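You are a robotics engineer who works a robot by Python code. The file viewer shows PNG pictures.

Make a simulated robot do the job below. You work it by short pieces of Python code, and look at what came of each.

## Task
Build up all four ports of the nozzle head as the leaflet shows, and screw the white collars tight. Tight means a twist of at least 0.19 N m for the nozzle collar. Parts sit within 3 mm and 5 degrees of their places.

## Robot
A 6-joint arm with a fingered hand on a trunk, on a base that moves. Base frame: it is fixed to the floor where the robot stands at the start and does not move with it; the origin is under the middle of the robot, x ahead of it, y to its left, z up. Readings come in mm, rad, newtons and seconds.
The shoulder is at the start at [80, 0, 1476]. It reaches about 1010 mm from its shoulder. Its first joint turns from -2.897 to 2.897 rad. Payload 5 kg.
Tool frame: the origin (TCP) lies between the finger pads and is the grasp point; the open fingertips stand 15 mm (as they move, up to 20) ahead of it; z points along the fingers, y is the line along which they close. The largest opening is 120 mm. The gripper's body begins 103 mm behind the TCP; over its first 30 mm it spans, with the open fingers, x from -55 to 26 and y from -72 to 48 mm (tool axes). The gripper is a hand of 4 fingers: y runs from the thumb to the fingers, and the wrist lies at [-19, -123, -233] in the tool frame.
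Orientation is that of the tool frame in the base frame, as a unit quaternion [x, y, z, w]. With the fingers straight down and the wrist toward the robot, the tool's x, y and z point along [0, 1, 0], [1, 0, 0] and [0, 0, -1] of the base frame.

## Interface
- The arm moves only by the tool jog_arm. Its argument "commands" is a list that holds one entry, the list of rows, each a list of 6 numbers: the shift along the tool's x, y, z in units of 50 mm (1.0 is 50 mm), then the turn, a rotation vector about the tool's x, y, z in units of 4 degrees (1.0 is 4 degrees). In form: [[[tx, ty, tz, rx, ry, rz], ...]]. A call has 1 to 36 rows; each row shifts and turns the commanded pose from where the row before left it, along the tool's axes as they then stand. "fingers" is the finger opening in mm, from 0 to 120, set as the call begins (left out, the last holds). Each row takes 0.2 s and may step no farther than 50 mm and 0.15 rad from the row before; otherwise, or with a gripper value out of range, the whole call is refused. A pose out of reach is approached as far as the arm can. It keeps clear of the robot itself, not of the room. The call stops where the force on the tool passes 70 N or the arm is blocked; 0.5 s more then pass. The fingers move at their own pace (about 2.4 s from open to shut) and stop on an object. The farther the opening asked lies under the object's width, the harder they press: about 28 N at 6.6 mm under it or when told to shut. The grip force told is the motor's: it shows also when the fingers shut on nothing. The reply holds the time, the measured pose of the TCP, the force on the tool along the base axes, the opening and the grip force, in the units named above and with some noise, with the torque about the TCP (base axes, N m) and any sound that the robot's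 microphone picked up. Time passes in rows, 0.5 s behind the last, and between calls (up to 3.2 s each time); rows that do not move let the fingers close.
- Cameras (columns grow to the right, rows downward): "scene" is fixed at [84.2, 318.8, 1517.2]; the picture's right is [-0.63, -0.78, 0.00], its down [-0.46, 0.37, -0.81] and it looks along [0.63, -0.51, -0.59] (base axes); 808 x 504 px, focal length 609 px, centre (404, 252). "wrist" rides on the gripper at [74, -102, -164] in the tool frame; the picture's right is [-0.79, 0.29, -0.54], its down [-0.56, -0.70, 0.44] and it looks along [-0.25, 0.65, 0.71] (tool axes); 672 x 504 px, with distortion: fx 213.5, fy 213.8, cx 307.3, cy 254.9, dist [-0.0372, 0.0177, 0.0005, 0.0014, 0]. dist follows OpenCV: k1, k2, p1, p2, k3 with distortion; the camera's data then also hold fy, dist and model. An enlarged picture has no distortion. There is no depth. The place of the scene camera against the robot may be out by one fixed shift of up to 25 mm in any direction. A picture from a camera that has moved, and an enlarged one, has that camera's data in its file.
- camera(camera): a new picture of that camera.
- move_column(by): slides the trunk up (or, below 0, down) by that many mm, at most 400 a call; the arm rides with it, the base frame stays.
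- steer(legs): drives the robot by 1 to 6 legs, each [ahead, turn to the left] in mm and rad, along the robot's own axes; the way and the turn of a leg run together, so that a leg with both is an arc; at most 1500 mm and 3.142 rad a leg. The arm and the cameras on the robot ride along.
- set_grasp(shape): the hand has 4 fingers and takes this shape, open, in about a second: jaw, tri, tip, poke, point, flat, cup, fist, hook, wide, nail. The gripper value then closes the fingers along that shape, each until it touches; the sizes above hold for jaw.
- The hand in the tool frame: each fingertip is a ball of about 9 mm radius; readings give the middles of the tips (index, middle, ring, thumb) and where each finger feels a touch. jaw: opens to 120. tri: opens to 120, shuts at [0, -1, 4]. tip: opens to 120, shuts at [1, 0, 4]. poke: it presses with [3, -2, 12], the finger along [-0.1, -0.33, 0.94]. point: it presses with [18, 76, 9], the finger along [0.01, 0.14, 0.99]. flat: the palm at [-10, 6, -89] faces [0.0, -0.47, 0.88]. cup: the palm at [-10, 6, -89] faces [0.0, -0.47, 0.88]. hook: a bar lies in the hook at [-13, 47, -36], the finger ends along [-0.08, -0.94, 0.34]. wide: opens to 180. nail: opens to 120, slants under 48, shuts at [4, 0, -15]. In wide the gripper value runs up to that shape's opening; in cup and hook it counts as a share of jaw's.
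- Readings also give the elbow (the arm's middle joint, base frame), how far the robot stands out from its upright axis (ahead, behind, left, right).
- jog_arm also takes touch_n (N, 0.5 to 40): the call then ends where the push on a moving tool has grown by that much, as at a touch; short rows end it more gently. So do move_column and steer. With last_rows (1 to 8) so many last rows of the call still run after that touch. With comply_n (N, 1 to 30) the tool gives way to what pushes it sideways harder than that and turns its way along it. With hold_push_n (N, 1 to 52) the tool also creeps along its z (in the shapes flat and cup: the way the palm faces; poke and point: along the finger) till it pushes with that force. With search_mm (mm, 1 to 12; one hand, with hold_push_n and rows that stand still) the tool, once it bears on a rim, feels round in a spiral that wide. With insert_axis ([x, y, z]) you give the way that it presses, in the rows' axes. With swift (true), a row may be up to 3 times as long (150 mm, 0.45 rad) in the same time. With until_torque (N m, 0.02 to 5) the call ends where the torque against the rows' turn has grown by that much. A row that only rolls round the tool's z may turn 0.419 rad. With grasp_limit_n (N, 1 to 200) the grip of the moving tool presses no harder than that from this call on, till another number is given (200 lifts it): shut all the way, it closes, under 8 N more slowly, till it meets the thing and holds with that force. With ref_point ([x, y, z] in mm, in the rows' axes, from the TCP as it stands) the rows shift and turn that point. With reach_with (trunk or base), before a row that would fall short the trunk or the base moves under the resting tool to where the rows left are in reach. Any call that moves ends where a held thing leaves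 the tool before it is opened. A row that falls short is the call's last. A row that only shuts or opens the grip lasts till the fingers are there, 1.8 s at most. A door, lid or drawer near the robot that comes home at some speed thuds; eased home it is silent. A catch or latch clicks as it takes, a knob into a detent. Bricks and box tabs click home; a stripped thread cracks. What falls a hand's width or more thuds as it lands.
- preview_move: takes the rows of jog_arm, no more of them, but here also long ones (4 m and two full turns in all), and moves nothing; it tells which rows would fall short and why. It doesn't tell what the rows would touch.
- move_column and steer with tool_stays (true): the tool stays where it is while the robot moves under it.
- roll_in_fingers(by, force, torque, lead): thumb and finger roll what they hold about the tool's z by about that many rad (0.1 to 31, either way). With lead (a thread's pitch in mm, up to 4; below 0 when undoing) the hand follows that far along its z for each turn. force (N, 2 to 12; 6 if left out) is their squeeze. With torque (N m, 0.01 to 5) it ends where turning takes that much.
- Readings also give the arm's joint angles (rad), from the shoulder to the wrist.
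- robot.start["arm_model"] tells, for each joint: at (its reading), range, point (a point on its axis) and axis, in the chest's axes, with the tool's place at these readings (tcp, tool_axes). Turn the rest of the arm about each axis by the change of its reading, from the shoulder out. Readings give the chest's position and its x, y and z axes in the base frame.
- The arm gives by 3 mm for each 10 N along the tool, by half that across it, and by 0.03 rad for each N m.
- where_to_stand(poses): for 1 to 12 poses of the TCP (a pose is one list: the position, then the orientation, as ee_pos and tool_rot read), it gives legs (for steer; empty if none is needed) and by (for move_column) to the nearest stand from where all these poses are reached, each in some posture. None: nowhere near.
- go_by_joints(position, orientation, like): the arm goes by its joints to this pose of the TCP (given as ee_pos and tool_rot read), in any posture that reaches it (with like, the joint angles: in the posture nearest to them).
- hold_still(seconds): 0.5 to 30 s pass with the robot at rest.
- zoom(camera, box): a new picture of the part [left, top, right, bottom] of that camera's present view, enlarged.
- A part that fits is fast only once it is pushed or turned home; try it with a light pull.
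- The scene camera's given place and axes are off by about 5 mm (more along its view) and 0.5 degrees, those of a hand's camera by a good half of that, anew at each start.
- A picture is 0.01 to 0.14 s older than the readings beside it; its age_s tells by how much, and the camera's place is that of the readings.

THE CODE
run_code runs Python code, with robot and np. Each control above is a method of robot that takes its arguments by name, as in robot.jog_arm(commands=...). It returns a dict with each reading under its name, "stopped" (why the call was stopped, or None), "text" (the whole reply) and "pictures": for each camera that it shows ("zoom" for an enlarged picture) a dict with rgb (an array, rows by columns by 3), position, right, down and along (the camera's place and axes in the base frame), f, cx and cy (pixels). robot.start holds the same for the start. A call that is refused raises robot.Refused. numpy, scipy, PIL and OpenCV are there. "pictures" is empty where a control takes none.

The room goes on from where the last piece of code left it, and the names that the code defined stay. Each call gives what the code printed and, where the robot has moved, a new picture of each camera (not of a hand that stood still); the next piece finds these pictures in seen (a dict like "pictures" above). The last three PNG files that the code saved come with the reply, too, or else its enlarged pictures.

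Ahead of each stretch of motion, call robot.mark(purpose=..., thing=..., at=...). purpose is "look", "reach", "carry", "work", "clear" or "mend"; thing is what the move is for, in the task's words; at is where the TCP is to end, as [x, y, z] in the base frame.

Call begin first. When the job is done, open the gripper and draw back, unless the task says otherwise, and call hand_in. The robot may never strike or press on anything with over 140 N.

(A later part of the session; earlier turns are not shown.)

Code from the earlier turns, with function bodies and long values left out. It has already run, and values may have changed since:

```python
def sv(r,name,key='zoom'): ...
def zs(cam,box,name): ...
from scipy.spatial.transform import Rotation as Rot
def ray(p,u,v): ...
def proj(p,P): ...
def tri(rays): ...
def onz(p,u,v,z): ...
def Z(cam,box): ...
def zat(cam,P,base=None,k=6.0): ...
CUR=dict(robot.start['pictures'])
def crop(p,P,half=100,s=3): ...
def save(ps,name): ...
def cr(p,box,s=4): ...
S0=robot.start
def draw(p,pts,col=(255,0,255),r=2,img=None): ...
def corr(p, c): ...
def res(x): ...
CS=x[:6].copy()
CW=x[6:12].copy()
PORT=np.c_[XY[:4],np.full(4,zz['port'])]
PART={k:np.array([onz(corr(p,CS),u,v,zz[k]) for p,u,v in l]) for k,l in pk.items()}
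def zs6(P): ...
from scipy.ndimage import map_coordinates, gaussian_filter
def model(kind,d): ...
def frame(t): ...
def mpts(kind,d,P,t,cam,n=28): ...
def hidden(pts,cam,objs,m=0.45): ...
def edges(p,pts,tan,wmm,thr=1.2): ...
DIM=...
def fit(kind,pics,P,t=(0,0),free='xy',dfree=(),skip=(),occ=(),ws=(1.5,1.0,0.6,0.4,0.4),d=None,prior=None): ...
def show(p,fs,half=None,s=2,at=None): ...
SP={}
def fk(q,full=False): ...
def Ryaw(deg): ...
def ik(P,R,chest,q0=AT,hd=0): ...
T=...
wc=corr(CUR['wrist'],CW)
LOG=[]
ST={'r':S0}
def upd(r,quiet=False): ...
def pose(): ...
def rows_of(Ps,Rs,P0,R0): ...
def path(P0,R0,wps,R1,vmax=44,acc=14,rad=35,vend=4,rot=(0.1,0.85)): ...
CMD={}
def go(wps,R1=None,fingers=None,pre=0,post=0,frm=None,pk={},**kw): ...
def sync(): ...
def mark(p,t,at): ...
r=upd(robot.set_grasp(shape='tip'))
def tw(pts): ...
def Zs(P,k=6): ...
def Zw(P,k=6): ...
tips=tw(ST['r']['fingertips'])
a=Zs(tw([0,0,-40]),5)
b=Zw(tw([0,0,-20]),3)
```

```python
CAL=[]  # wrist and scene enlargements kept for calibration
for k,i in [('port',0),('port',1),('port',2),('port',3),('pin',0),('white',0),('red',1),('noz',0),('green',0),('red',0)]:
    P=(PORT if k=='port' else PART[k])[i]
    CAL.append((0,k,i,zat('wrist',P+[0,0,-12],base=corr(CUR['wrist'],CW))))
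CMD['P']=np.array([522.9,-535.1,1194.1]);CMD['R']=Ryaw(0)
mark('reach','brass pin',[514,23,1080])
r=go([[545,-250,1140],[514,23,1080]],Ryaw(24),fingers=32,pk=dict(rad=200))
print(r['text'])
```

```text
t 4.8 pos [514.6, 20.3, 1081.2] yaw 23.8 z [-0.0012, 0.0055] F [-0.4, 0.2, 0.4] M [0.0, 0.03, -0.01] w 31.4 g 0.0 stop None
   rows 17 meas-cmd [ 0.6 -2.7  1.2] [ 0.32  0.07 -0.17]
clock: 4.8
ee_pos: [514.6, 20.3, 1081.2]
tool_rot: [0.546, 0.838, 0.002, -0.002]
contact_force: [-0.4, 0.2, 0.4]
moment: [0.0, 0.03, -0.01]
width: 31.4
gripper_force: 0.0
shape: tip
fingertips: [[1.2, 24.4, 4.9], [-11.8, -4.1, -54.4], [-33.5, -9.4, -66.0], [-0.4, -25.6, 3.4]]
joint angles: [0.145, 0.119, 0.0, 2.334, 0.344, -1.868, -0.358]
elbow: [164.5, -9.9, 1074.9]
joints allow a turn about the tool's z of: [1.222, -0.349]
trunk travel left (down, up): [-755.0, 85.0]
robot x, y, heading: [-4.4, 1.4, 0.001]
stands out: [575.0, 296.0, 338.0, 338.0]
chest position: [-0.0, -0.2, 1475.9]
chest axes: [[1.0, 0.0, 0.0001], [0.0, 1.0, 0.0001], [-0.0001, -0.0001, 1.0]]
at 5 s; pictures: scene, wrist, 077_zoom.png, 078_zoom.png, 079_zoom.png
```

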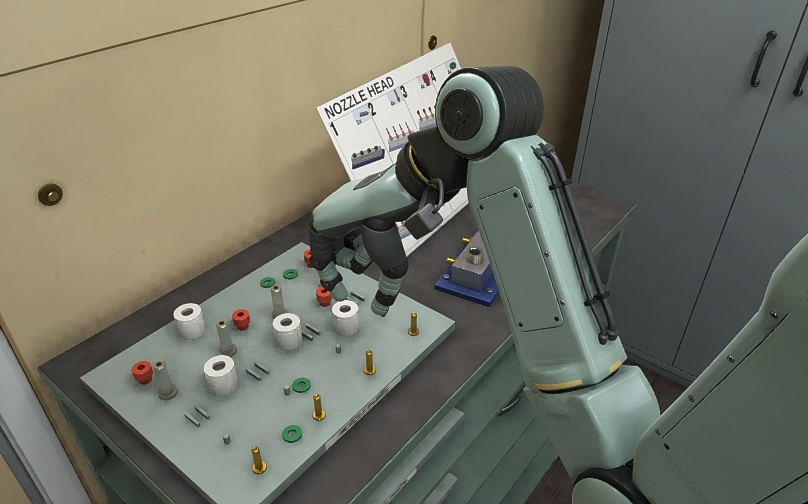

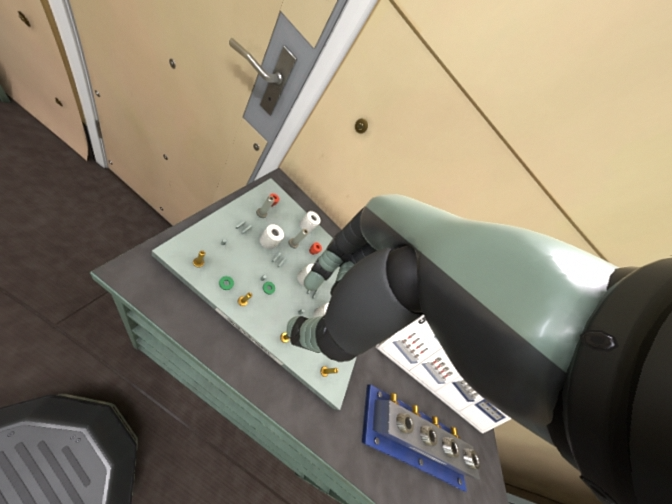

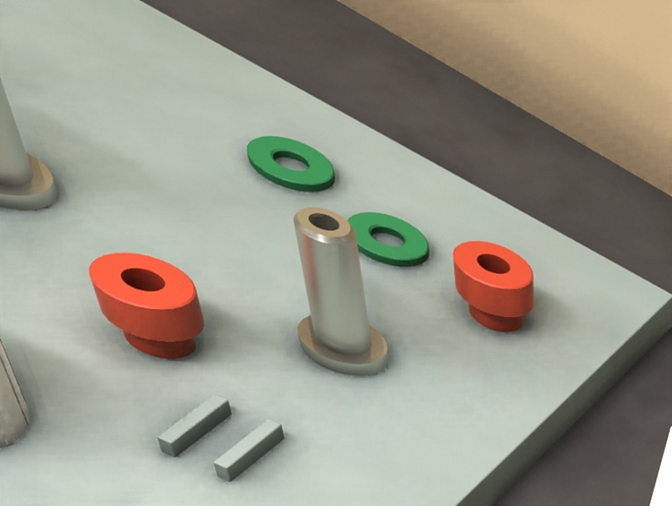

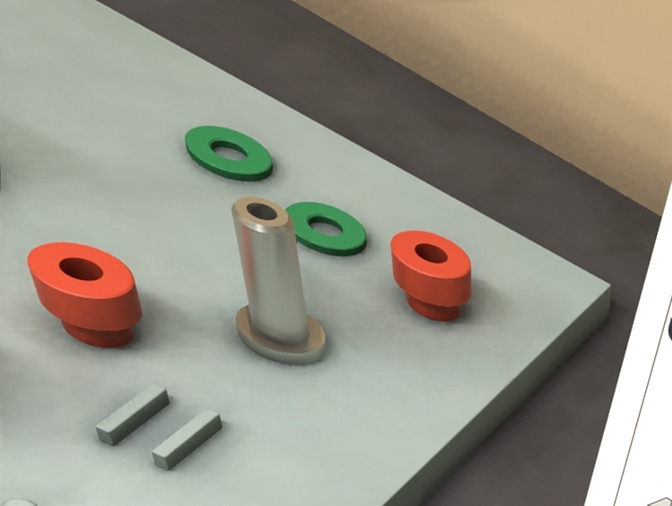

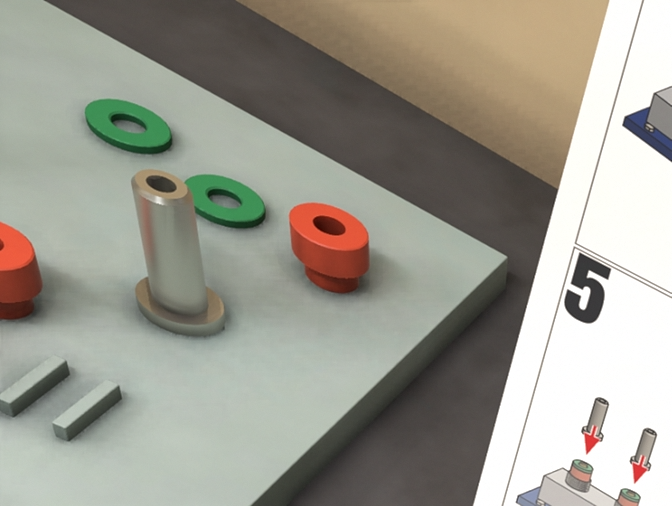

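```python
import os,glob
def fresh():
    r=robot.camera(camera='wrist');CUR['wrist']=r['pictures']['wrist'];return r
old=CUR['wrist']['position']
r=fresh();print(r.keys(),r['text']);print(old,CUR['wrist']['position'])
for k,i in [('port',0),('port',1),('port',2),('port',3),('pin',0),('pin',2),('pin',3),('green',2),('green',3),('white',3),('white',2),('red',2),('noz',3),('noz',2)]:
    P=(PORT if k=='port' else PART[k])[i]
    CAL.append((1,k,i,zat('wrist',P+[0,0,-12],base=corr(CUR['wrist'],CW))))
wc=corr(CUR['wrist'],CW)
for uv in[(0,408),(50,396),(110,404),(137,440),(132,500)]:
    print(uv,[onz(wc,*uv,z) for z in (50,200)])
print([c[3]['position'] for c in CAL[-3:]])
ims=[]
for v,k,i,p in CAL[10:]:
    p=corr(p,CW);P=(PORT if k=='port' else PART[k])[i]
    ims.append(show(p,dict(kind=k,P=P,t=(0,0),d=DIM[k]),half=90,s=2))
save(ims[:4],'a.png');save(ims[4:9],'b.png');save(ims[9:],'c.png')
```

```text
dict_keys(['stopped', 'text', 'taken', 'pictures']) taken
[ 420.9 -461.6 1359. ] [ 391.    46.1 1244.6]
(0, 408) [array([111.6 , 273.89,  50.  ]), array([146.81, 245.41, 200.  ])]
(50, 396) [array([186.5 , 225.23,  50.  ]), array([212.3 , 202.87, 200.  ])]
(110, 404) [array([278.52,  82.77,  50.  ]), array([292.76,  78.31, 200.  ])]
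(137, 440) [array([282.59, -82.82,  50.  ]), array([296.32, -66.48, 200.  ])]
(132, 500) [array([ 205.64, -219.74,   50.  ]), array([ 229.04, -186.2 ,  200.  ])]
[array([ 391. ,   46.1, 1244.6]), array([ 391. ,   46.1, 1244.6]), array([ 391. ,   46.1, 1244.6])]
at 5 s; pictures: a.png, b.png, c.png
```

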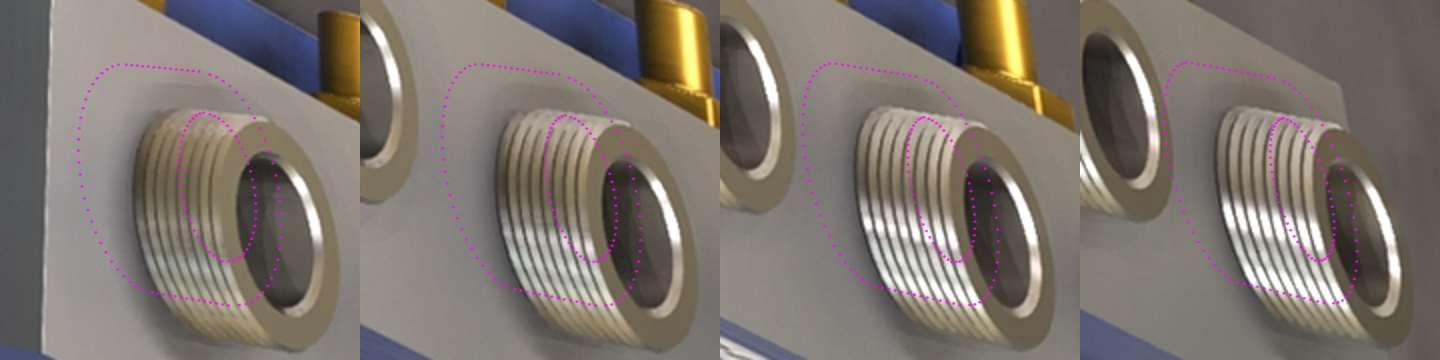

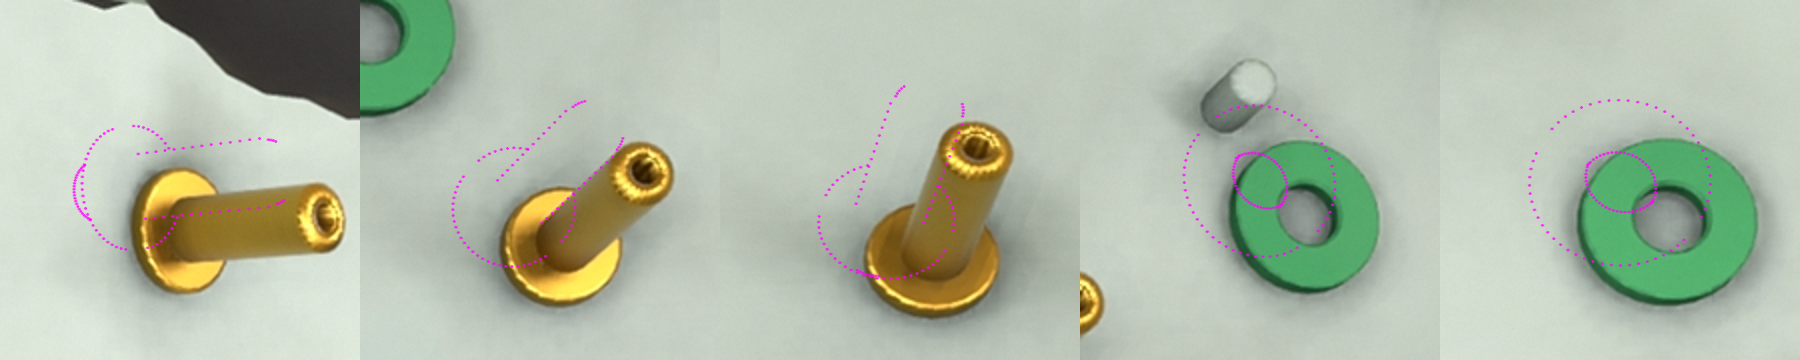

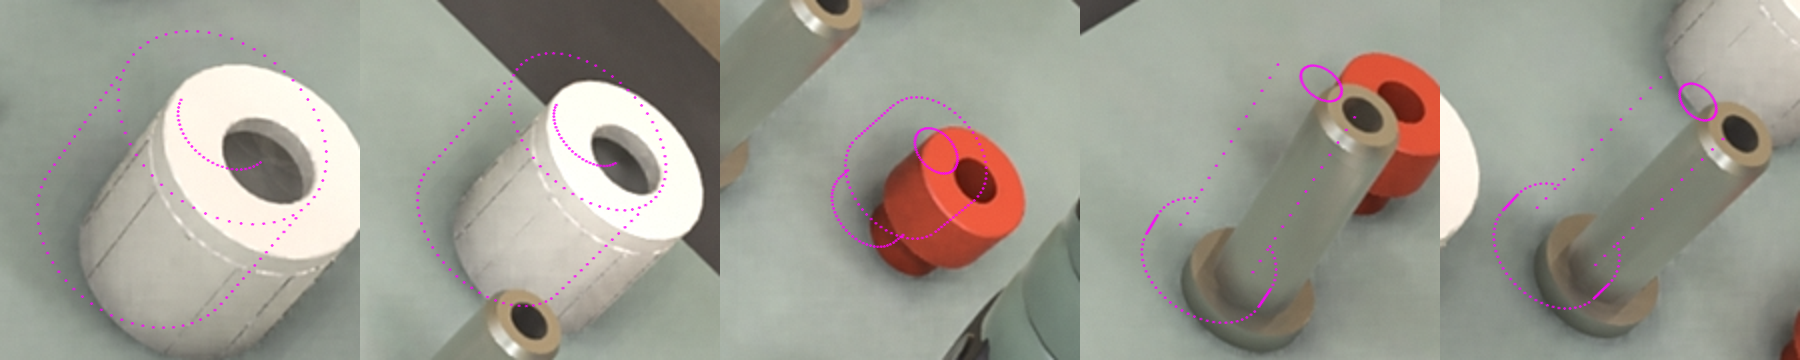

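```python
SK={'pin':(4,5)}
def acquire(kind,p,P,t=(0,0),rng=14,skip=(),occ=()):
    P=np.array(P,float);d=DIM[kind]
    pts,tan,ids=mpts(kind,d,P,t,p['position']);ok=~hidden(pts,p['position'],[(kind,d,P,t)]+list(occ))&~np.isin(ids,skip);pts,tan=pts[ok],tan[ok]
    uv=proj(p,pts);tt=proj(p,pts+0.1*tan)-uv;tt/=np.linalg.norm(tt,axis=1)[:,None];nr=np.c_[tt[:,1],-tt[:,0]]
    dep=(P-p['position'])@p['along'];scl=p['f']/dep
    sm=np.dstack([gaussian_filter(np.sqrt(p['rgb'][...,i].astype(float))*16,1.8) for i in range(3)]);gy,gx=np.gradient(sm,axis=(0,1));H,W=sm.shape[:2]
    w=int(rng*scl);g=np.arange(-w,w+1,2);DU,DV=np.meshgrid(g,g);S=np.zeros(DU.shape)
    for (u,v),n in zip(uv,nr):
        U=(DU+int(round(u))).clip(0,W-1);V=(DV+int(round(v))).clip(0,H-1)
        a=np.linalg.norm(gx[V,U]*n[0]+gy[V,U]*n[1],axis=-1);b=np.linalg.norm(gx[V,U]*n[1]-gy[V,U]*n[0],axis=-1)
        S+=np.sqrt(np.clip(a-b,0,10))
    j=np.unravel_index(S.argmax(),S.shape)
    return P+(DU[j]*np.array(p['right'])+DV[j]*np.array(p['down']))/scl
def getP(k,i): return (PORT if k=='port' else PART[k])[i]
def uncorr_scene(p):
    q=dict(p)
    for key in('position','right','down','along'):q[key]=S0['pictures']['scene'][key]
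    return q
OBS=[]
def addobs(cam,view,k,i,raw,rng=14,occ=()):
    p=corr(raw,CS if cam=='s' else CW);P=acquire(k,p,getP(k,i),rng=rng,skip=SK.get(k,()),occ=occ)
    f=fit(k,[p],P,free='xyz',skip=SK.get(k,()),ws=(1.0,0.6,0.4,0.4),occ=occ)
    _,e,nr,ok,scl=f['obs'][0]
    raw={a:b for a,b in raw.items() if a not in('rgb','sm')}
    OBS.append(dict(cam=cam,view=view,k=k,i=i,raw=raw,e=e,nr=nr,ok=ok,scl=scl));return f,p
for (k,i),p in SP.items(): addobs('s',0,k,i,uncorr_scene(p),rng=1)
ims=[]
for v,k,i,raw in CAL:
    f,p=addobs('w',v,k,i,raw);print(v,k,i,f['P']-getP(k,i),round(f['med'],3),f['n'],round(f['good'],2));ims.append(show(p,f,half=90,s=2))
save(np.vstack([np.hstack(ims[j:j+4]) for j in(0,4,8)]),'a.png');save(np.vstack([np.hstack(ims[j:j+4]) for j in(12,16,20)]),'b.png')
```

```text
0 port 0 [ 1.04 -1.41 -0.46] 0.108 130 0.71
0 port 1 [ 0.49 -1.64  0.36] 0.131 130 0.65
0 port 2 [ 0.42 -1.61  0.29] 0.118 128 0.68
0 port 3 [-0.87 -1.54  1.98] 0.101 133 0.74
0 pin 0 [-0.56  1.05  0.94] 0.059 82 0.77
0 white 0 [ 0.86  1.15 -0.83] 0.068 138 0.91
0 red 1 [ 0.54  1.25 -0.92] 0.048 178 0.98
0 noz 0 [-0.81 -0.53  0.98] 0.084 152 0.84
0 green 0 [ 1.23  2.18 -1.87] 0.034 106 0.93
0 red 0 [ 1.27  1.66 -1.82] 0.064 180 0.94
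1 port 0 [ 1.27 -9.85  2.97] 0.084 139 0.78
1 port 1 [  1.62 -10.63   2.43] 0.078 138 0.81
1 port 2 [  1.67 -10.85   2.4 ] 0.065 136 0.87
1 port 3 [  1.57 -11.04   2.5 ] 0.074 134 0.87
1 pin 0 [-0.35 -8.5   4.88] 0.056 82 1.0
1 pin 2 [-0.12 -9.23  5.18] 0.047 84 0.87
1 pin 3 [ 0.72 -9.24  3.09] 0.058 84 0.87
1 green 2 [ 0.5  -9.33  3.54] 0.095 112 0.66
1 green 3 [ 0.48 -9.56  4.1 ] 0.118 112 0.65
1 white 3 [ 1.39 -9.66  2.25] 0.044 137 0.91
1 white 2 [ -0.07 -10.01   3.36] 0.077 133 0.72
1 red 2 [ 2.35 -9.57  1.25] 0.053 178 0.98
1 noz 3 [ 0.94 -9.73  2.57] 0.095 156 0.74
1 noz 2 [ 1.23 -9.66  2.37] 0.074 156 0.85
at 5 s; pictures: a.png, b.png
```

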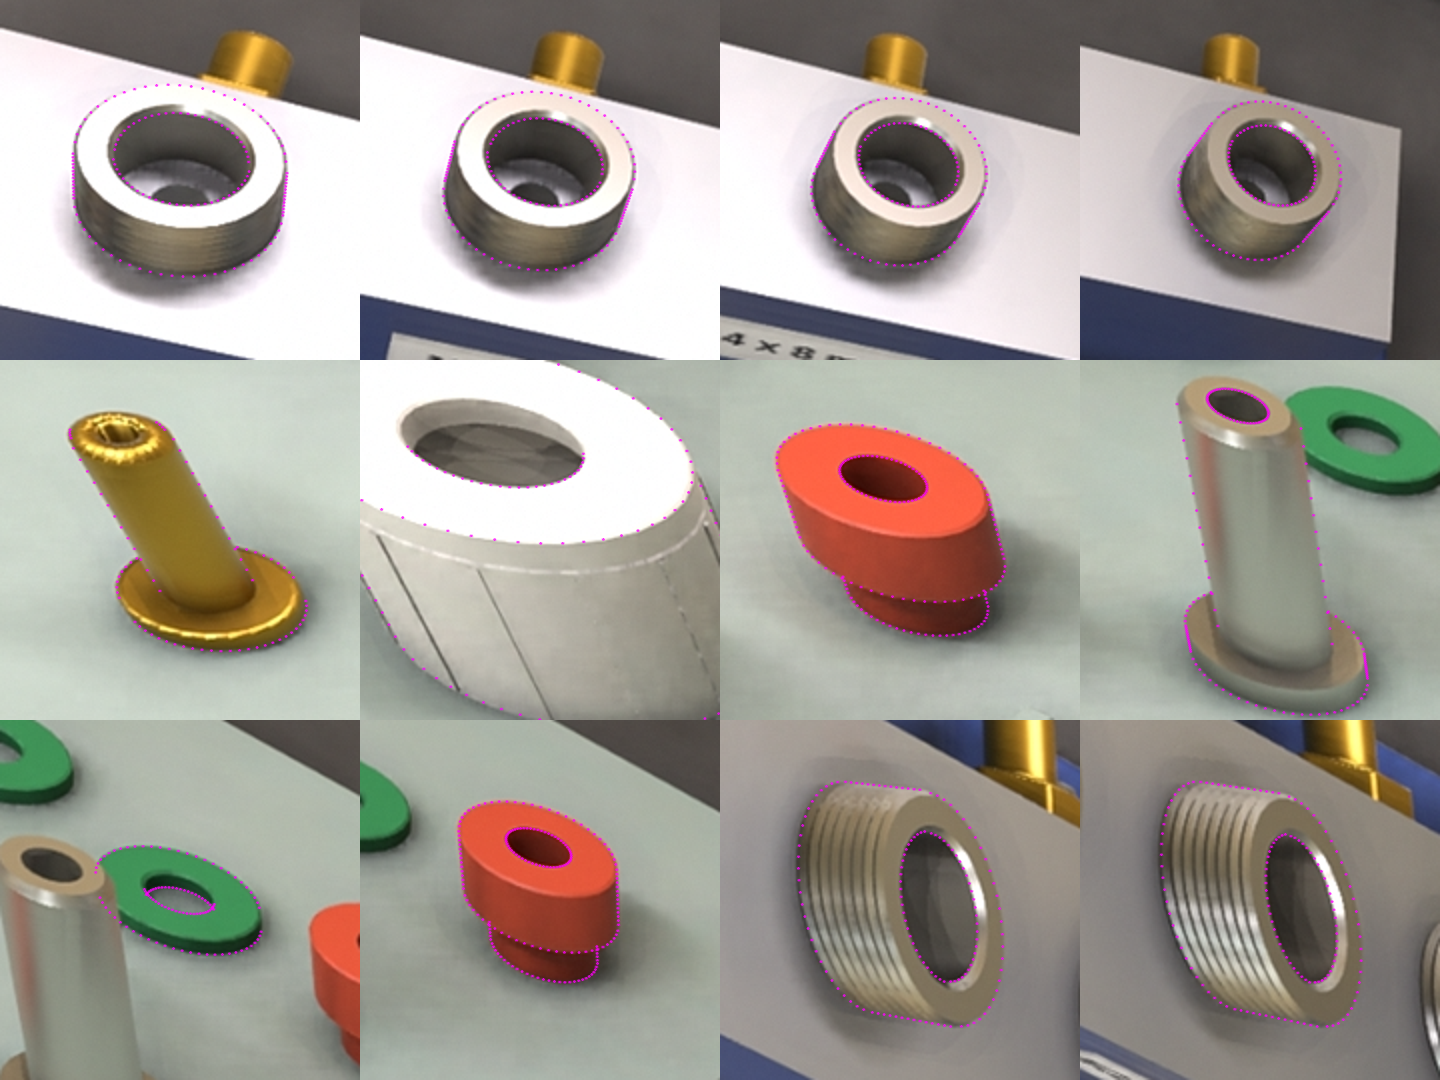

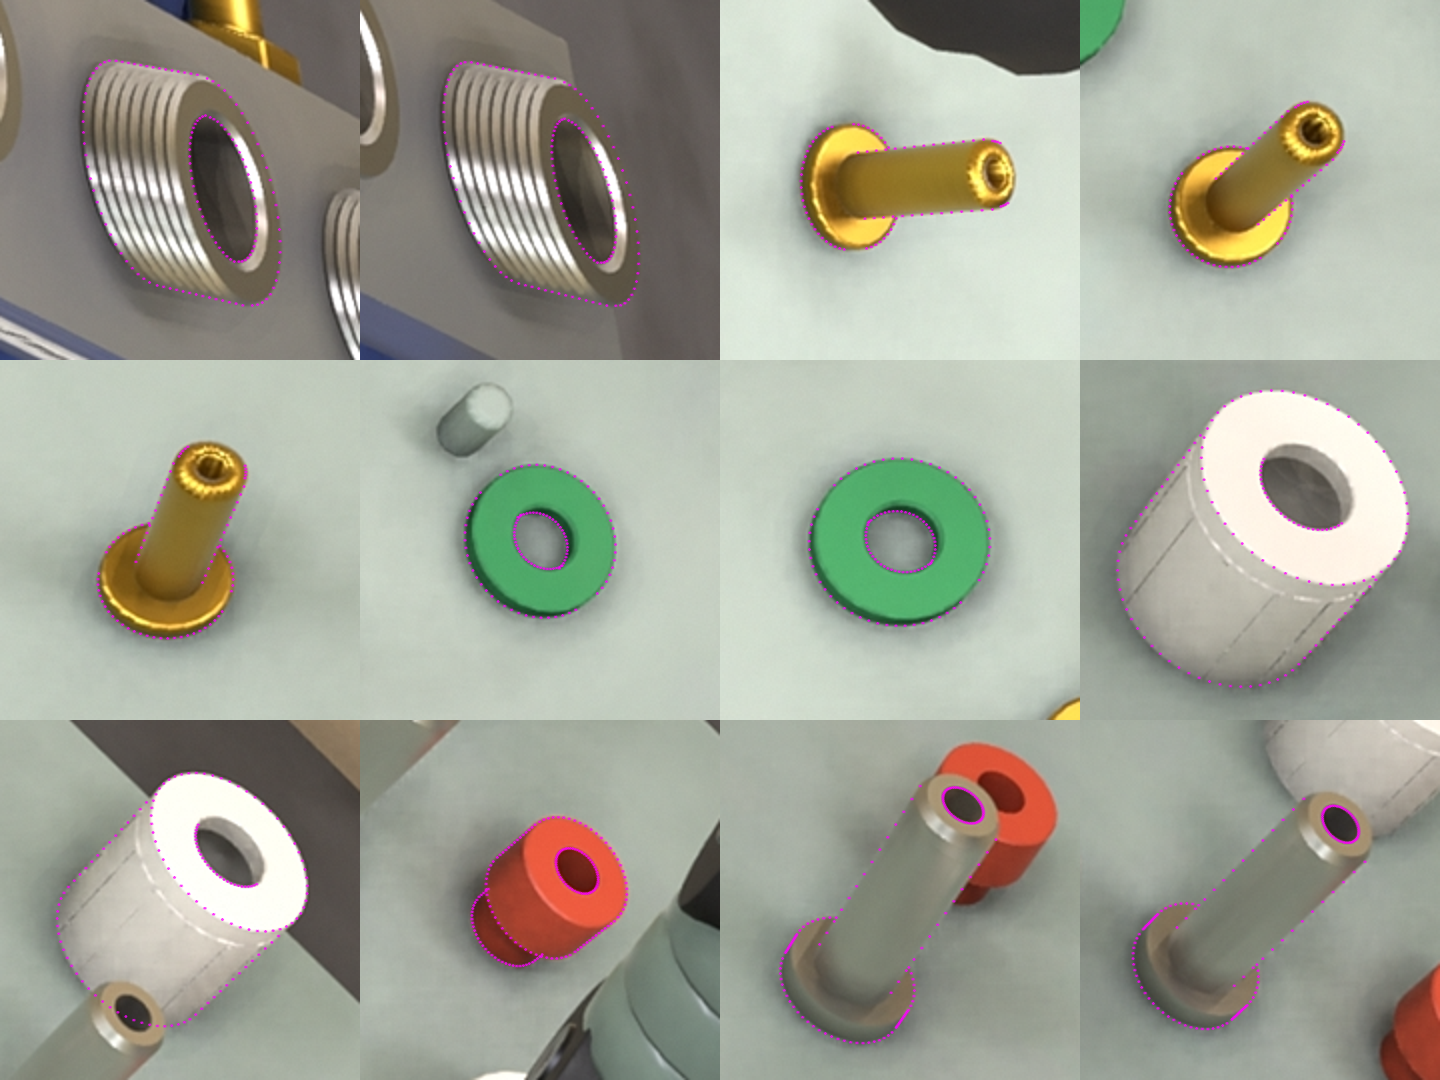

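```python
KINDS=['pin','red','green','noz','white','port']
DF={'pin':(0,1,2,3),'red':(0,1,2,3,4),'green':(0,1,2),'noz':(0,1,2,3,4),'white':(0,1,2,3),'port':(0,1,2)}
VC={}
def ba(sv_t=0.1,sv_r=0.0002,verbose=True):
    global CS,CW
    views=sorted(set(o['view'] for o in OBS if o['cam']=='w'))
    x0=[CS,CW]+[np.r_[getP(k,0)[2],np.concatenate([getP(k,i)[:2] for i in range(4)]),np.array(DIM[k])[list(DF[k])]] for k in KINDS]+[VC.get(v,np.zeros(6)) for v in views]
    off=np.cumsum([0]+[len(a) for a in x0]);x0=np.concatenate(x0)
    def one(x,o):
        j=2+KINDS.index(o['k']);v=x[off[j]:off[j+1]];d=np.array(DIM[o['k']],float);d[list(DF[o['k']])]=v[9:]
        P=np.r_[v[1+2*o['i']:3+2*o['i']],v[0]]
        if o['cam']=='s':c=x[:6]
        else:jv=8+views.index(o['view']);c=x[6:12]+x[off[jv]:off[jv+1]]
        p=corr(o['raw'],c);pts=mpts(o['k'],d,P,(0,0),p['position'])[0]
        return (((proj(p,pts)-o['e'])*o['nr']).sum(1)/o['scl'])[o['ok']]
    def cols(o):
        j=2+KINDS.index(o['k']);c=[off[j],off[j]+1+2*o['i'],off[j]+2+2*o['i']]+list(range(off[j]+9,off[j+1]))
        if o['cam']=='s':return c+list(range(6))
        jv=8+views.index(o['view']);return c+list(range(6,12))+list(range(off[jv],off[jv+1]))
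    sig=np.r_[np.full(3,14),np.full(3,0.008),np.full(3,3),np.full(3,0.005),np.full(off[8]-12,1e3),np.tile(np.r_[np.full(3,sv_t),np.full(3,sv_r)],len(views))]
    mu=np.r_[np.zeros(12),x0[12:off[8]],np.zeros(6*len(views))];x=x0.copy()
    for it in range(9):
        A=np.diag(1/sig**2);b=(mu-x)/sig**2;meds=[]
        for o in OBS:
            r=one(x,o);cs=cols(o);J=[]
            for c in cs:
                xx=x.copy();xx[c]+=1e-5;J.append((one(xx,o)-r)/1e-5)
            J=np.array(J).T;fs=[20,3,1,.5,.2,.15,.12,.12,.12][it];w=1/(1+(r/fs)**2)/0.4**2
            A[np.ix_(cs,cs)]+=J.T@(J*w[:,None]);b[cs]-=J.T@(w*r);meds.append(np.median(abs(r)))
        x+=np.linalg.solve(A,b)
    sd=np.sqrt(np.diag(np.linalg.inv(A)))
    CS,CW=x[:6].copy(),x[6:12].copy()
    for j,k in enumerate(KINDS):
        v=x[off[2+j]:off[3+j]];d=np.array(DIM[k],float);d[list(DF[k])]=v[9:];DIM[k]=list(d)
        for i in range(4):getP(k,i)[:]=np.r_[v[1+2*i:3+2*i],v[0]]
        if verbose:print(k,d,getP(k,0),'sd',sd[off[2+j]:off[2+j]+3])
    for j,v in enumerate(views):VC[v]=x[off[8+j]:off[9+j]].copy()
    print('CS',CS[:3],np.degrees(CS[3:]),'CW',CW[:3],np.degrees(CW[3:]),'sd',sd[6:9],np.degrees(sd[9:12]));print('med',np.array(meds));print({v:np.r_[c[:3],np.degrees(c[3:])] for v,c in VC.items()})
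ba()
print(PORT,np.linalg.norm(np.diff(PORT,axis=0),axis=1))
```

```text
pin [ 4.48  8.77 34.49  3.6   4.5   9.  ] [ 596.59 -129.14  920.39] sd [3.04 2.72 2.92]
red [12.34  5.06 14.01  8.64 25.27] [834.43 -98.74 907.63] sd [3.04 3.19 3.42]
green [12.57  5.09  3.44] [833.75 -55.51 885.53] sd [3.05 3.2  3.43]
noz [ 7.91  3.85 49.93 12.41  5.76] [776.69 -88.36 937.85] sd [3.02 3.08 3.3 ]
white [19.41  8.59 37.1  19.35] [668.61 -56.48 919.51] sd [3.03 2.89 3.09]
port [14.44  9.12 14.71] [ 643.54 -298.26  929.57] sd [3.03 2.77 3.01]
CS [12.07 -5.22  7.73] [ 0.24  0.15 -0.15] CW [ 0.24 -1.52  1.13] [ 0.07 -0.06  0.1 ] sd [2.66 2.56 2.69] [0.07 0.06 0.09]
med [0.04 0.02 0.02 0.04 0.04 0.04 0.05 0.04 0.05 0.06 0.04 0.03 0.04 0.03 0.04 0.06 0.06 0.05 0.04 0.05 0.04 0.06 0.07 0.08 0.1  0.12 0.1  0.09 0.05 0.08 0.04
 0.05 0.05 0.07 0.08 0.08 0.08 0.07 0.04 0.05 0.08 0.08 0.05 0.05 0.12 0.05 0.08 0.06]
{0: array([-0.01,  0.01,  0.01, -0.  ,  0.  , -0.  ]), 1: array([ 0.01, -0.01, -0.01,  0.  , -0.  ,  0.  ])}
[[ 643.54 -298.26  929.57]
 [ 670.96 -360.36  929.57]
 [ 698.43 -422.45  929.57]
 [ 725.84 -484.53  929.57]] [67.88 67.89 67.86]
at 5 s; pictures: none, as the robot has not moved
```

```python
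mark('reach','brass pin',[599,-126,1081])
r=upd(robot.steer(legs=[[0,-1.05],[170,0],[0,1.05]]));print(r['text'])
for k,v in r['pictures'].items(): print(k,{a:b for a,b in v.items() if a!='rgb'})
```

```text
t 12.5 pos [599.4, -92.6, 1080.5] yaw 27.5 z [0.0017, -0.001] F [-0.9, 0.3, 0.1] M [-0.02, -0.01, -0.02] w 31.4 g 0.0 stop None
clock: 12.5
ee_pos: [599.4, -92.6, 1080.5]
tool_rot: [0.519, 0.855, 0.0, 0.001]
contact_force: [-0.9, 0.3, 0.1]
moment: [-0.02, -0.01, -0.02]
width: 31.4
gripper_force: 0.0
shape: tip
fingertips: [[1.2, 24.4, 4.9], [-11.8, -4.1, -54.4], [-33.5, -9.4, -66.0], [-0.4, -25.6, 3.4]]
joint angles: [0.143, 0.12, 0.0, 2.332, 0.342, -1.868, -0.367]
elbow: [253.8, -145.8, 1074.3]
trunk travel left (down, up): [-755.0, 85.0]
robot x, y, heading: [88.0, -140.0, 0.063]
stands out: [576.0, 296.0, 338.0, 338.0]
chest position: [86.6, -141.2, 1474.8]
chest axes: [[0.9983, 0.0588, 0.0], [-0.0588, 0.9983, 0.0], [0.0, 0.0, 1.0]]
at 12 s; pictures: scene, wrist
```

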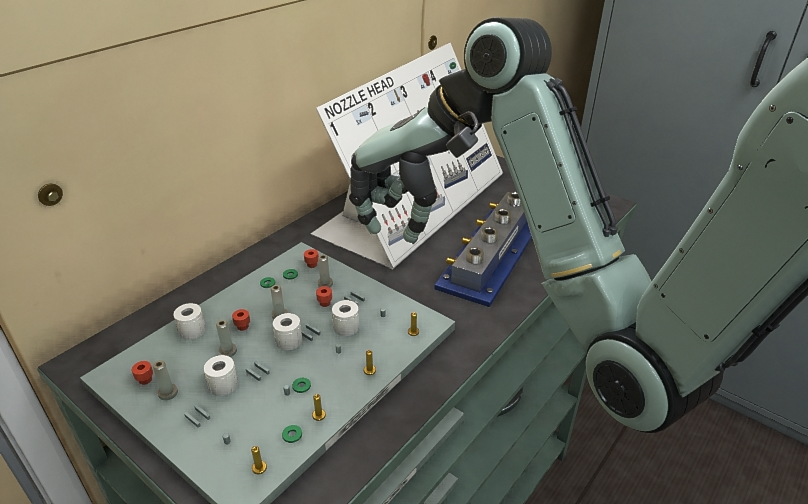

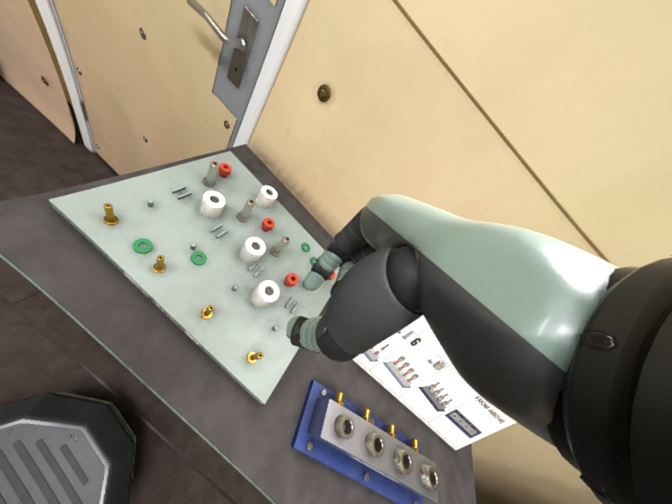

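```python
def WZ(P,k=6): return zat('wrist',P,base=corr(CUR['wrist'],CW),k=k)
fresh()
for k,i in [('port',0),('port',1),('port',2),('port',3),('pin',0),('pin',1),('pin',2),('pin',3),('green',2),('green',3),('white',0),('white',3),('red',1),('red',2),('noz',1),('noz',2)]:
    f,p=addobs('w',2,k,i,WZ(getP(k,i)+[0,0,-12]));print(k,i,f['P']-getP(k,i),round(f['med'],3),f['n'],round(f['good'],2))
ba(sv_t=0.3,sv_r=0.0005)
tips=tw(ST['r']['fingertips'])
a=Zs(tw([0,0,-20]),6);b=Zw(tw([0,0,0]),6)
def ball(p,C,r,im):
    v=C-p['position'];v/=np.linalg.norm(v);e1=np.cross(v,[0,0,1]);e1/=np.linalg.norm(e1);e2=np.cross(v,e1);an=np.linspace(0,6.28,40)
    draw(p,C+r*(np.outer(np.cos(an),e1)+np.outer(np.sin(an),e2)),r=0.7,img=im)
out=[]
for p in(crop(a,tw([0,0,-10]),170,2),crop(b,tw([0,0,0]),330,1)):
    im=p['rgb'].copy()
    for C in tips[[0,3]]:ball(p,C,9,im)
    out.append(im)
save(out,'a.png')
```

```text
port 0 [-0.45  0.22  0.8 ] 0.076 140 0.81
port 1 [-0.1  -0.1   0.41] 0.067 138 0.85
port 2 [ 0.08 -0.41  0.21] 0.056 139 0.86
port 3 [ 0.31 -0.71  0.07] 0.062 139 0.9
pin 0 [  4.2   -2.34 -10.76] 0.123 86 0.72
pin 1 [-0.67 -0.27  1.48] 0.051 90 0.84
pin 2 [-0.53 -0.49  0.68] 0.051 84 0.86
pin 3 [-0.25  0.38 -1.14] 0.041 82 0.82
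green 2 [-0.25  0.05 -0.27] 0.032 112 0.96
green 3 [-0.38  0.01 -0.36] 0.027 112 0.95
white 0 [-0.19 -0.1  -0.08] 0.043 140 0.8
white 3 [-0.26  0.12 -0.37] 0.054 139 0.86
red 1 [-0.29 -0.11  0.37] 0.04 169 0.98
red 2 [ 0.36  0.33 -0.68] 0.036 176 0.97
noz 1 [-0.45 -0.16  0.25] 0.041 156 0.92
noz 2 [-0.2   0.05 -0.13] 0.045 156 0.88
pin [ 4.48  8.76 34.6   3.57  4.5   9.  ] [ 595.71 -130.61  920.89] sd [3.02 1.89 1.92]
red [12.33  5.05 14.01  8.64 25.21] [ 833.33 -100.44  908.08] sd [3.02 2.24 2.28]
green [12.58  5.04  3.36] [832.67 -57.25 885.98] sd [3.03 2.25 2.28]
noz [ 7.89  3.83 49.86 12.4   5.79] [775.67 -90.01 938.23] sd [3.01 2.16 2.19]
white [19.39  8.58 37.03 19.35] [667.69 -58.06 919.91] sd [3.02 2.   2.03]
port [14.42  9.12 14.68] [ 642.46 -299.62  929.92] sd [3.01 1.97 1.99]
CS [13.23 -5.38  8.53] [ 0.25  0.19 -0.12] CW [ 0.89 -0.22  0.76] [ 0.03 -0.06  0.16] sd [2.1  2.   2.44] [0.06 0.05 0.07]
med [0.04 0.04 0.02 0.04 0.04 0.03 0.06 0.04 0.06 0.07 0.05 0.04 0.04 0.05 0.05 0.06 0.06 0.05 0.04 0.05 0.05 0.05 0.08 0.08 0.09 0.11 0.1  0.09 0.06 0.09 0.04
 0.06 0.06 0.06 0.08 0.09 0.09 0.08 0.04 0.06 0.08 0.05 0.04 0.05 0.12 0.04 0.09 0.06 0.06 0.06 0.05 0.06 0.18 0.06 0.05 0.05 0.03 0.03 0.05 0.06 0.05 0.06
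 0.05 0.03]
{0: array([-0.06,  0.08,  0.08,  0.01,  0.  , -0.02]), 1: array([ 0.04, -0.03, -0.16, -0.  ,  0.01, -0.01]), 2: array([ 0.03, -0.05,  0.09, -0.01, -0.01,  0.04])}
at 12 s; pictures: a.png
```

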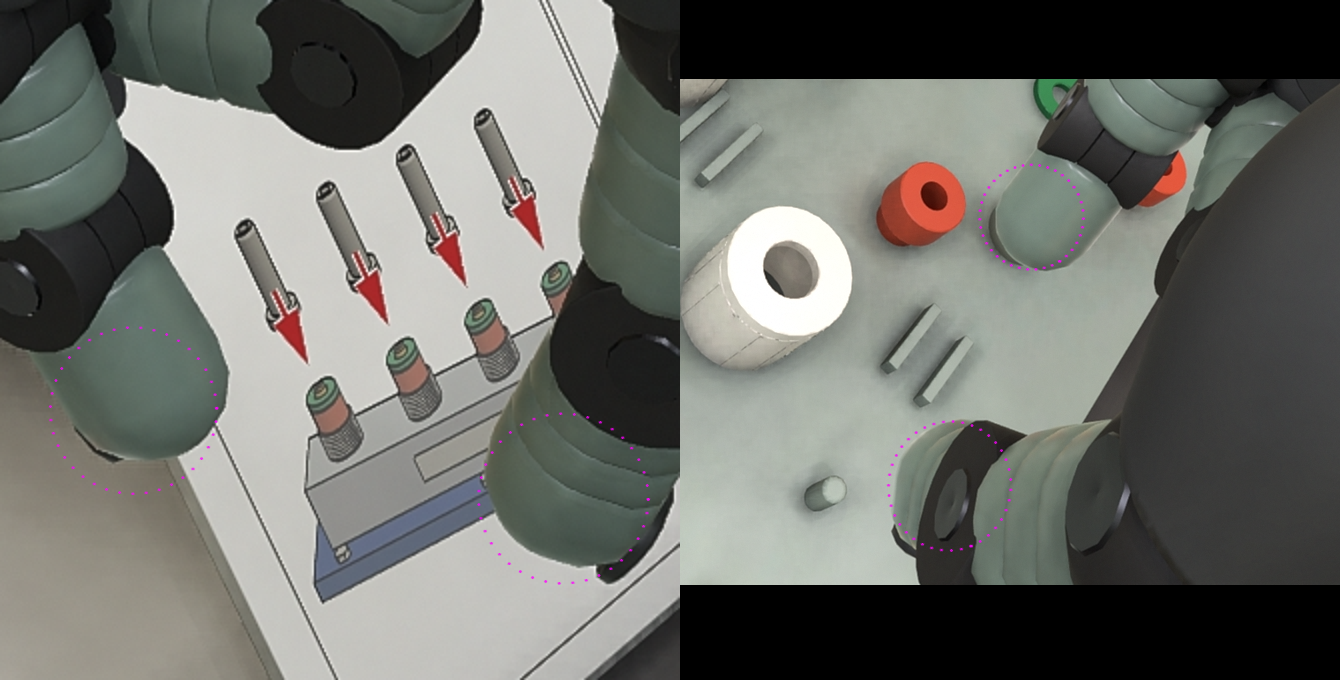

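```python
OBS=[o for o in OBS if not(o['view']==2 and o['k']=='pin' and o['i']==0)]
def axes(p):
    A=np.array([p['right'],p['down'],p['along']]).T;U,_,Vt=np.linalg.svd(A);return U@Vt
ACT=Ryaw(0).T@axes(S0['pictures']['wrist']);TCT=Ryaw(0).T@(S0['pictures']['wrist']['position']-np.array(S0['ee_pos']))
def wpose(p=None):
    p=CUR['wrist'] if p is None else p
    R=axes(p)@ACT.T;return np.array(p['position'])-R@TCT,R
print(TCT,wpose()[0],pose()[0],np.degrees(Rot.from_matrix(wpose()[1]@pose()[1].T).as_rotvec()))
RY=Ryaw(24);PINCH=np.array([0.7,-0.3,4.1])
sync()
G=PART['pin'][0]+[0,0,-9]-RY@PINCH
mark('reach','brass pin',G)
r=go([G+[0,0,60],G],RY,fingers=24,pk=dict(vmax=35,vend=3,rot=(0,0.6)))
print(r['text'])
```

```text
[  73.5 -102.  -165. ] [ 599.36  -91.26 1079.52] [ 599.4  -92.6 1080.5] [-0.07  0.02  0.07]
t 14.6 pos [596.8, -128.1, 916.5] yaw 24.1 z [-0.0039, -0.0023] F [-0.2, 0.5, -0.4] M [0.0, 0.01, -0.02] w 23.7 g 0.1 stop None
   rows 8 meas-cmd [0.53 3.02 0.51] [-0.13  0.22  0.08]
clock: 14.6
ee_pos: [596.8, -128.1, 916.5]
tool_rot: [0.544, 0.839, -0.002, -0.001]
contact_force: [-0.2, 0.5, -0.4]
moment: [0.0, 0.01, -0.02]
width: 23.7
gripper_force: 0.1
shape: tip
fingertips: [[1.4, 20.0, 5.2], [-11.6, -3.7, -55.8], [-33.3, -7.8, -66.0], [0.4, -21.8, 3.4]]
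joint angles: [0.241, -0.098, 0.0, 2.028, 0.353, -1.389, -0.572]
elbow: [165.7, -137.8, 1070.7]
joints allow a turn about the tool's z of: [1.92, -1.222]
trunk travel left (down, up): [-755.0, 85.0]
robot x, y, heading: [88.0, -140.0, 0.061]
stands out: [568.0, 296.0, 338.0, 338.0]
chest position: [86.5, -141.2, 1474.8]
chest axes: [[0.9983, 0.0578, 0.0], [-0.0578, 0.9983, 0.0], [0.0, 0.0, 1.0]]
at 15 s; pictures: scene, wrist
```

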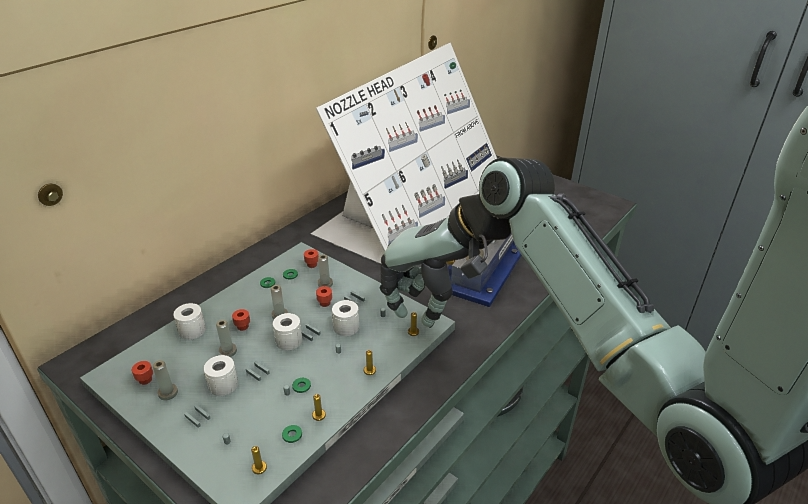

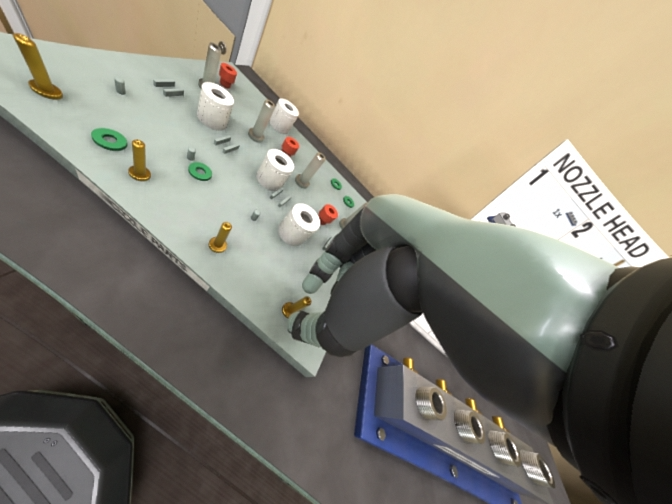

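```python
fresh();P,R=wpose();print('wpose',P,'ee',pose()[0],'cmd',CMD['P'],np.degrees(Rot.from_matrix(R@RY.T).as_rotvec()))
for cp,l in [(S0['pictures']['wrist'],S0),(CAL[-1][3],LOG[1]),(OBS[-1]['raw'],LOG[2]),(CUR['wrist'],LOG[3])]:
    RR=wpose(cp)[1];print(RR.T@(cp['position']-np.array(l['ee_pos'])))
for k,i in [('port',0),('port',1),('port',2),('pin',0),('pin',1),('pin',2),('pin',3),('green',2),('green',3),('white',0),('white',1),('white',3),('red',1),('red',2),('noz',1)]:
    f,p=addobs('w',3,k,i,WZ(getP(k,i)+[0,0,-12]),rng=4);print(k,i,f['P']-getP(k,i),round(f['med'],3),f['n'],round(f['good'],2))
ba(sv_t=0.3,sv_r=0.0005)
def look(ps,name,fs=(),half=(150,300),at=None):
    P,R=wpose();tp=np.array(ST['r']['fingertips'])@R.T+P;out=[]
    at=P+[0,0,-15] if at is None else at
    for p,h in zip(ps,half):
        s=2 if h<200 else 1
        q=crop(p,at,h,s);im=q['rgb'].copy()
        for C in tp[[0,3]]:ball(q,C,9,im)
        for f in fs:
            pts,tan,ids=mpts(f['kind'],f['d'],f['P'],f['t'],p['position'])
            ok=~hidden(pts,p['position'],[(g['kind'],g['d'],g['P'],g['t']) for g in fs]+f.get('occ',[]))&~np.isin(ids,f.get('skip',()))
            if ok.any():draw(q,pts[ok],r=0.6,img=im,col=(0,255,255))
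        out.append(im)
    save(out,name)
def M(k,P,t=(0,0)): return dict(kind=k,P=np.array(P,float),t=t,d=DIM[k])
C=PART['pin'][0]+[0,0,-15];look([Zs(C),Zw(C)],'a.png',[M('pin',PART['pin'][0])],half=(170,170),at=C)
print('pin top in tool',R.T@(PART['pin'][0]-P))
```

```text
wpose [ 596.15 -128.44  916.37] ee [ 596.8 -128.1  916.5] cmd [ 596.27 -131.12  915.99] [0.02 0.1  0.17]
[  73.5 -102.  -165. ]
[  73.96 -102.16 -163.51]
[  74.71 -101.41 -164.02]
[  73.46 -102.73 -164.87]
port 0 [0.1  0.47 0.26] 0.058 137 0.92
port 1 [0.01 0.59 0.23] 0.075 137 0.88
port 2 [0.13 0.45 0.04] 0.093 137 0.8
pin 0 [ 0.58  0.37 -0.06] 0.07 74 0.84
pin 1 [0.32 0.37 0.6 ] 0.044 81 0.89
pin 2 [-0.54 -1.5   2.38] 0.066 80 0.79
pin 3 [0.62 1.36 0.17] 0.043 79 0.95
green 2 [-0.25 -0.25  1.45] 0.061 110 0.95
green 3 [ 0.04 -0.38  1.53] 0.073 110 0.85
white 0 [0.12 0.33 0.7 ] 0.053 138 0.96
white 1 [0.08 0.23 0.92] 0.087 137 0.82
white 3 [ 0.06 -0.02  1.15] 0.094 139 0.81
red 1 [0.04 0.33 0.64] 0.033 165 0.98
red 2 [0.4  0.33 0.67] 0.031 156 0.98
noz 1 [0.11 0.27 0.79] 0.043 156 0.9
pin [ 4.49  8.76 34.46  3.49  4.5   9.  ] [ 594.42 -130.19  921.24] sd [2.97 1.49 1.81]
red [12.31  5.04 13.99  8.62 25.19] [ 831.76 -100.01  908.59] sd [2.97 1.72 2.15]
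green [12.55  5.06  3.43] [831.08 -56.88 886.57] sd [2.97 1.73 2.16]
noz [ 7.89  3.83 49.81 12.39  5.78] [774.15 -89.62 938.74] sd [2.97 1.67 2.07]
white [19.37  8.57 36.99 19.32] [666.29 -57.74 920.45] sd [2.97 1.57 1.92]
port [14.4   9.1  14.71] [ 641.2  -299.02  930.4 ] sd [2.97 1.54 1.88]
CS [13.95 -4.94  8.35] [ 0.25  0.18 -0.13] CW [ 0.05  0.09 -0.1 ] [ 0.03 -0.06  0.13] sd [2.01 1.91 2.32] [0.05 0.05 0.07]
med [0.05 0.03 0.03 0.03 0.05 0.03 0.06 0.04 0.05 0.06 0.05 0.04 0.04 0.04 0.05 0.06 0.07 0.05 0.05 0.05 0.04 0.05 0.07 0.09 0.09 0.11 0.1  0.1  0.06 0.08 0.04
 0.06 0.06 0.06 0.09 0.09 0.08 0.08 0.05 0.06 0.08 0.06 0.04 0.06 0.11 0.04 0.09 0.06 0.07 0.07 0.06 0.07 0.08 0.05 0.05 0.04 0.04 0.05 0.07 0.06 0.06 0.06
 0.04 0.06 0.07 0.09 0.08 0.04 0.06 0.05 0.06 0.08 0.05 0.09 0.1  0.03 0.03 0.05]
{0: array([-0.04, -0.  ,  0.02,  0.01, -0.  , -0.01]), 1: array([ 0.17, -0.  , -0.11,  0.01,  0.01,  0.  ]), 2: array([ 0.02, -0.22,  0.1 ,  0.  , -0.02,  0.05]), 3: array([-0.14,  0.23, -0.02, -0.03,  0.01, -0.05])}
pin top in tool [-0.89 -2.3  -4.87]
at 15 s; pictures: a.png
```

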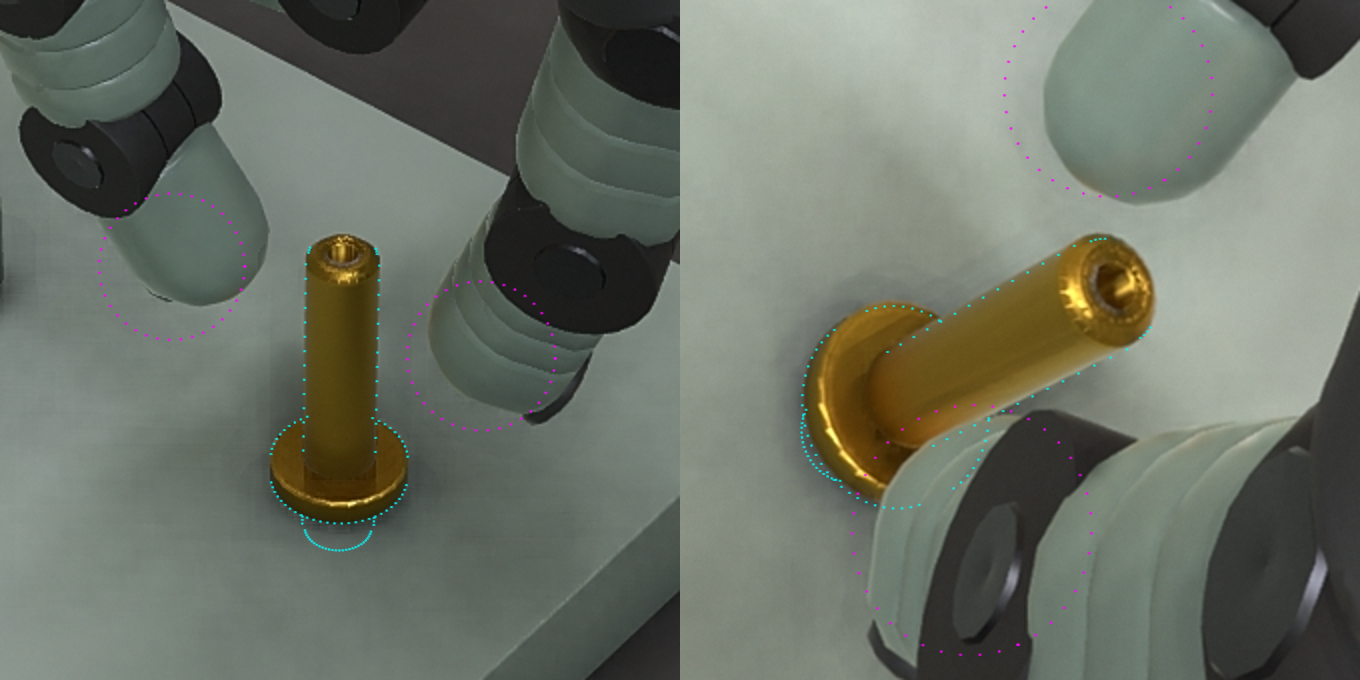

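```python
TCT=np.array([73.95,-102.05,-164.2])
CMD['P']=wpose()[0];CMD['R']=RY
r=upd(robot.jog_arm(commands=[[[0.]*6]],fingers=0,grasp_limit_n=10));print(r['text'])
fresh();P,R=wpose();print(P)
C=PART['pin'][0]+[0,0,-15];a,b=Zs(C),Zw(C);look([a,b],'a.png',[M('pin',PART['pin'][0])],half=(170,170),at=C)
```

```text
t 15.9 pos [595.1, -130.3, 917.0] yaw 24.1 z [-0.0028, -0.0006] F [-0.5, -0.7, 0.5] M [-0.01, -0.01, 0.01] w 6.5 g 10.0 stop None
clock: 15.9
ee_pos: [595.1, -130.3, 917.0]
tool_rot: [0.544, 0.839, -0.001, -0.001]
contact_force: [-0.5, -0.7, 0.5]
mean force: [0.27, -0.05, 0.19]
moment: [-0.01, -0.01, 0.01]
width: 6.5
gripper_force: 10.0
shape: tip
fingertips: [[2.5, 10.6, 5.1], [-11.8, -3.8, -58.5], [-32.4, -7.9, -66.6], [-0.5, -11.9, 2.5]]
touch: [[2.1, 5.2, 4.4], -, -, [1.1, -4.0, 2.9]]
joint angles: [0.243, -0.098, 0.0, 2.028, 0.354, -1.389, -0.574]
elbow: [163.7, -135.5, 1067.3]
joints allow a turn about the tool's z of: [1.92, -1.222]
trunk travel left (down, up): [-755.0, 85.0]
robot x, y, heading: [88.1, -140.0, 0.061]
stands out: [568.0, 296.0, 338.0, 338.0]
chest position: [86.7, -141.2, 1474.8]
chest axes: [[0.9983, 0.0578, -0.0001], [-0.0578, 0.9983, 0.0], [0.0001, 0.0, 1.0]]
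[ 596.16 -130.8   915.66]
at 16 s; pictures: scene, wrist, a.png
```

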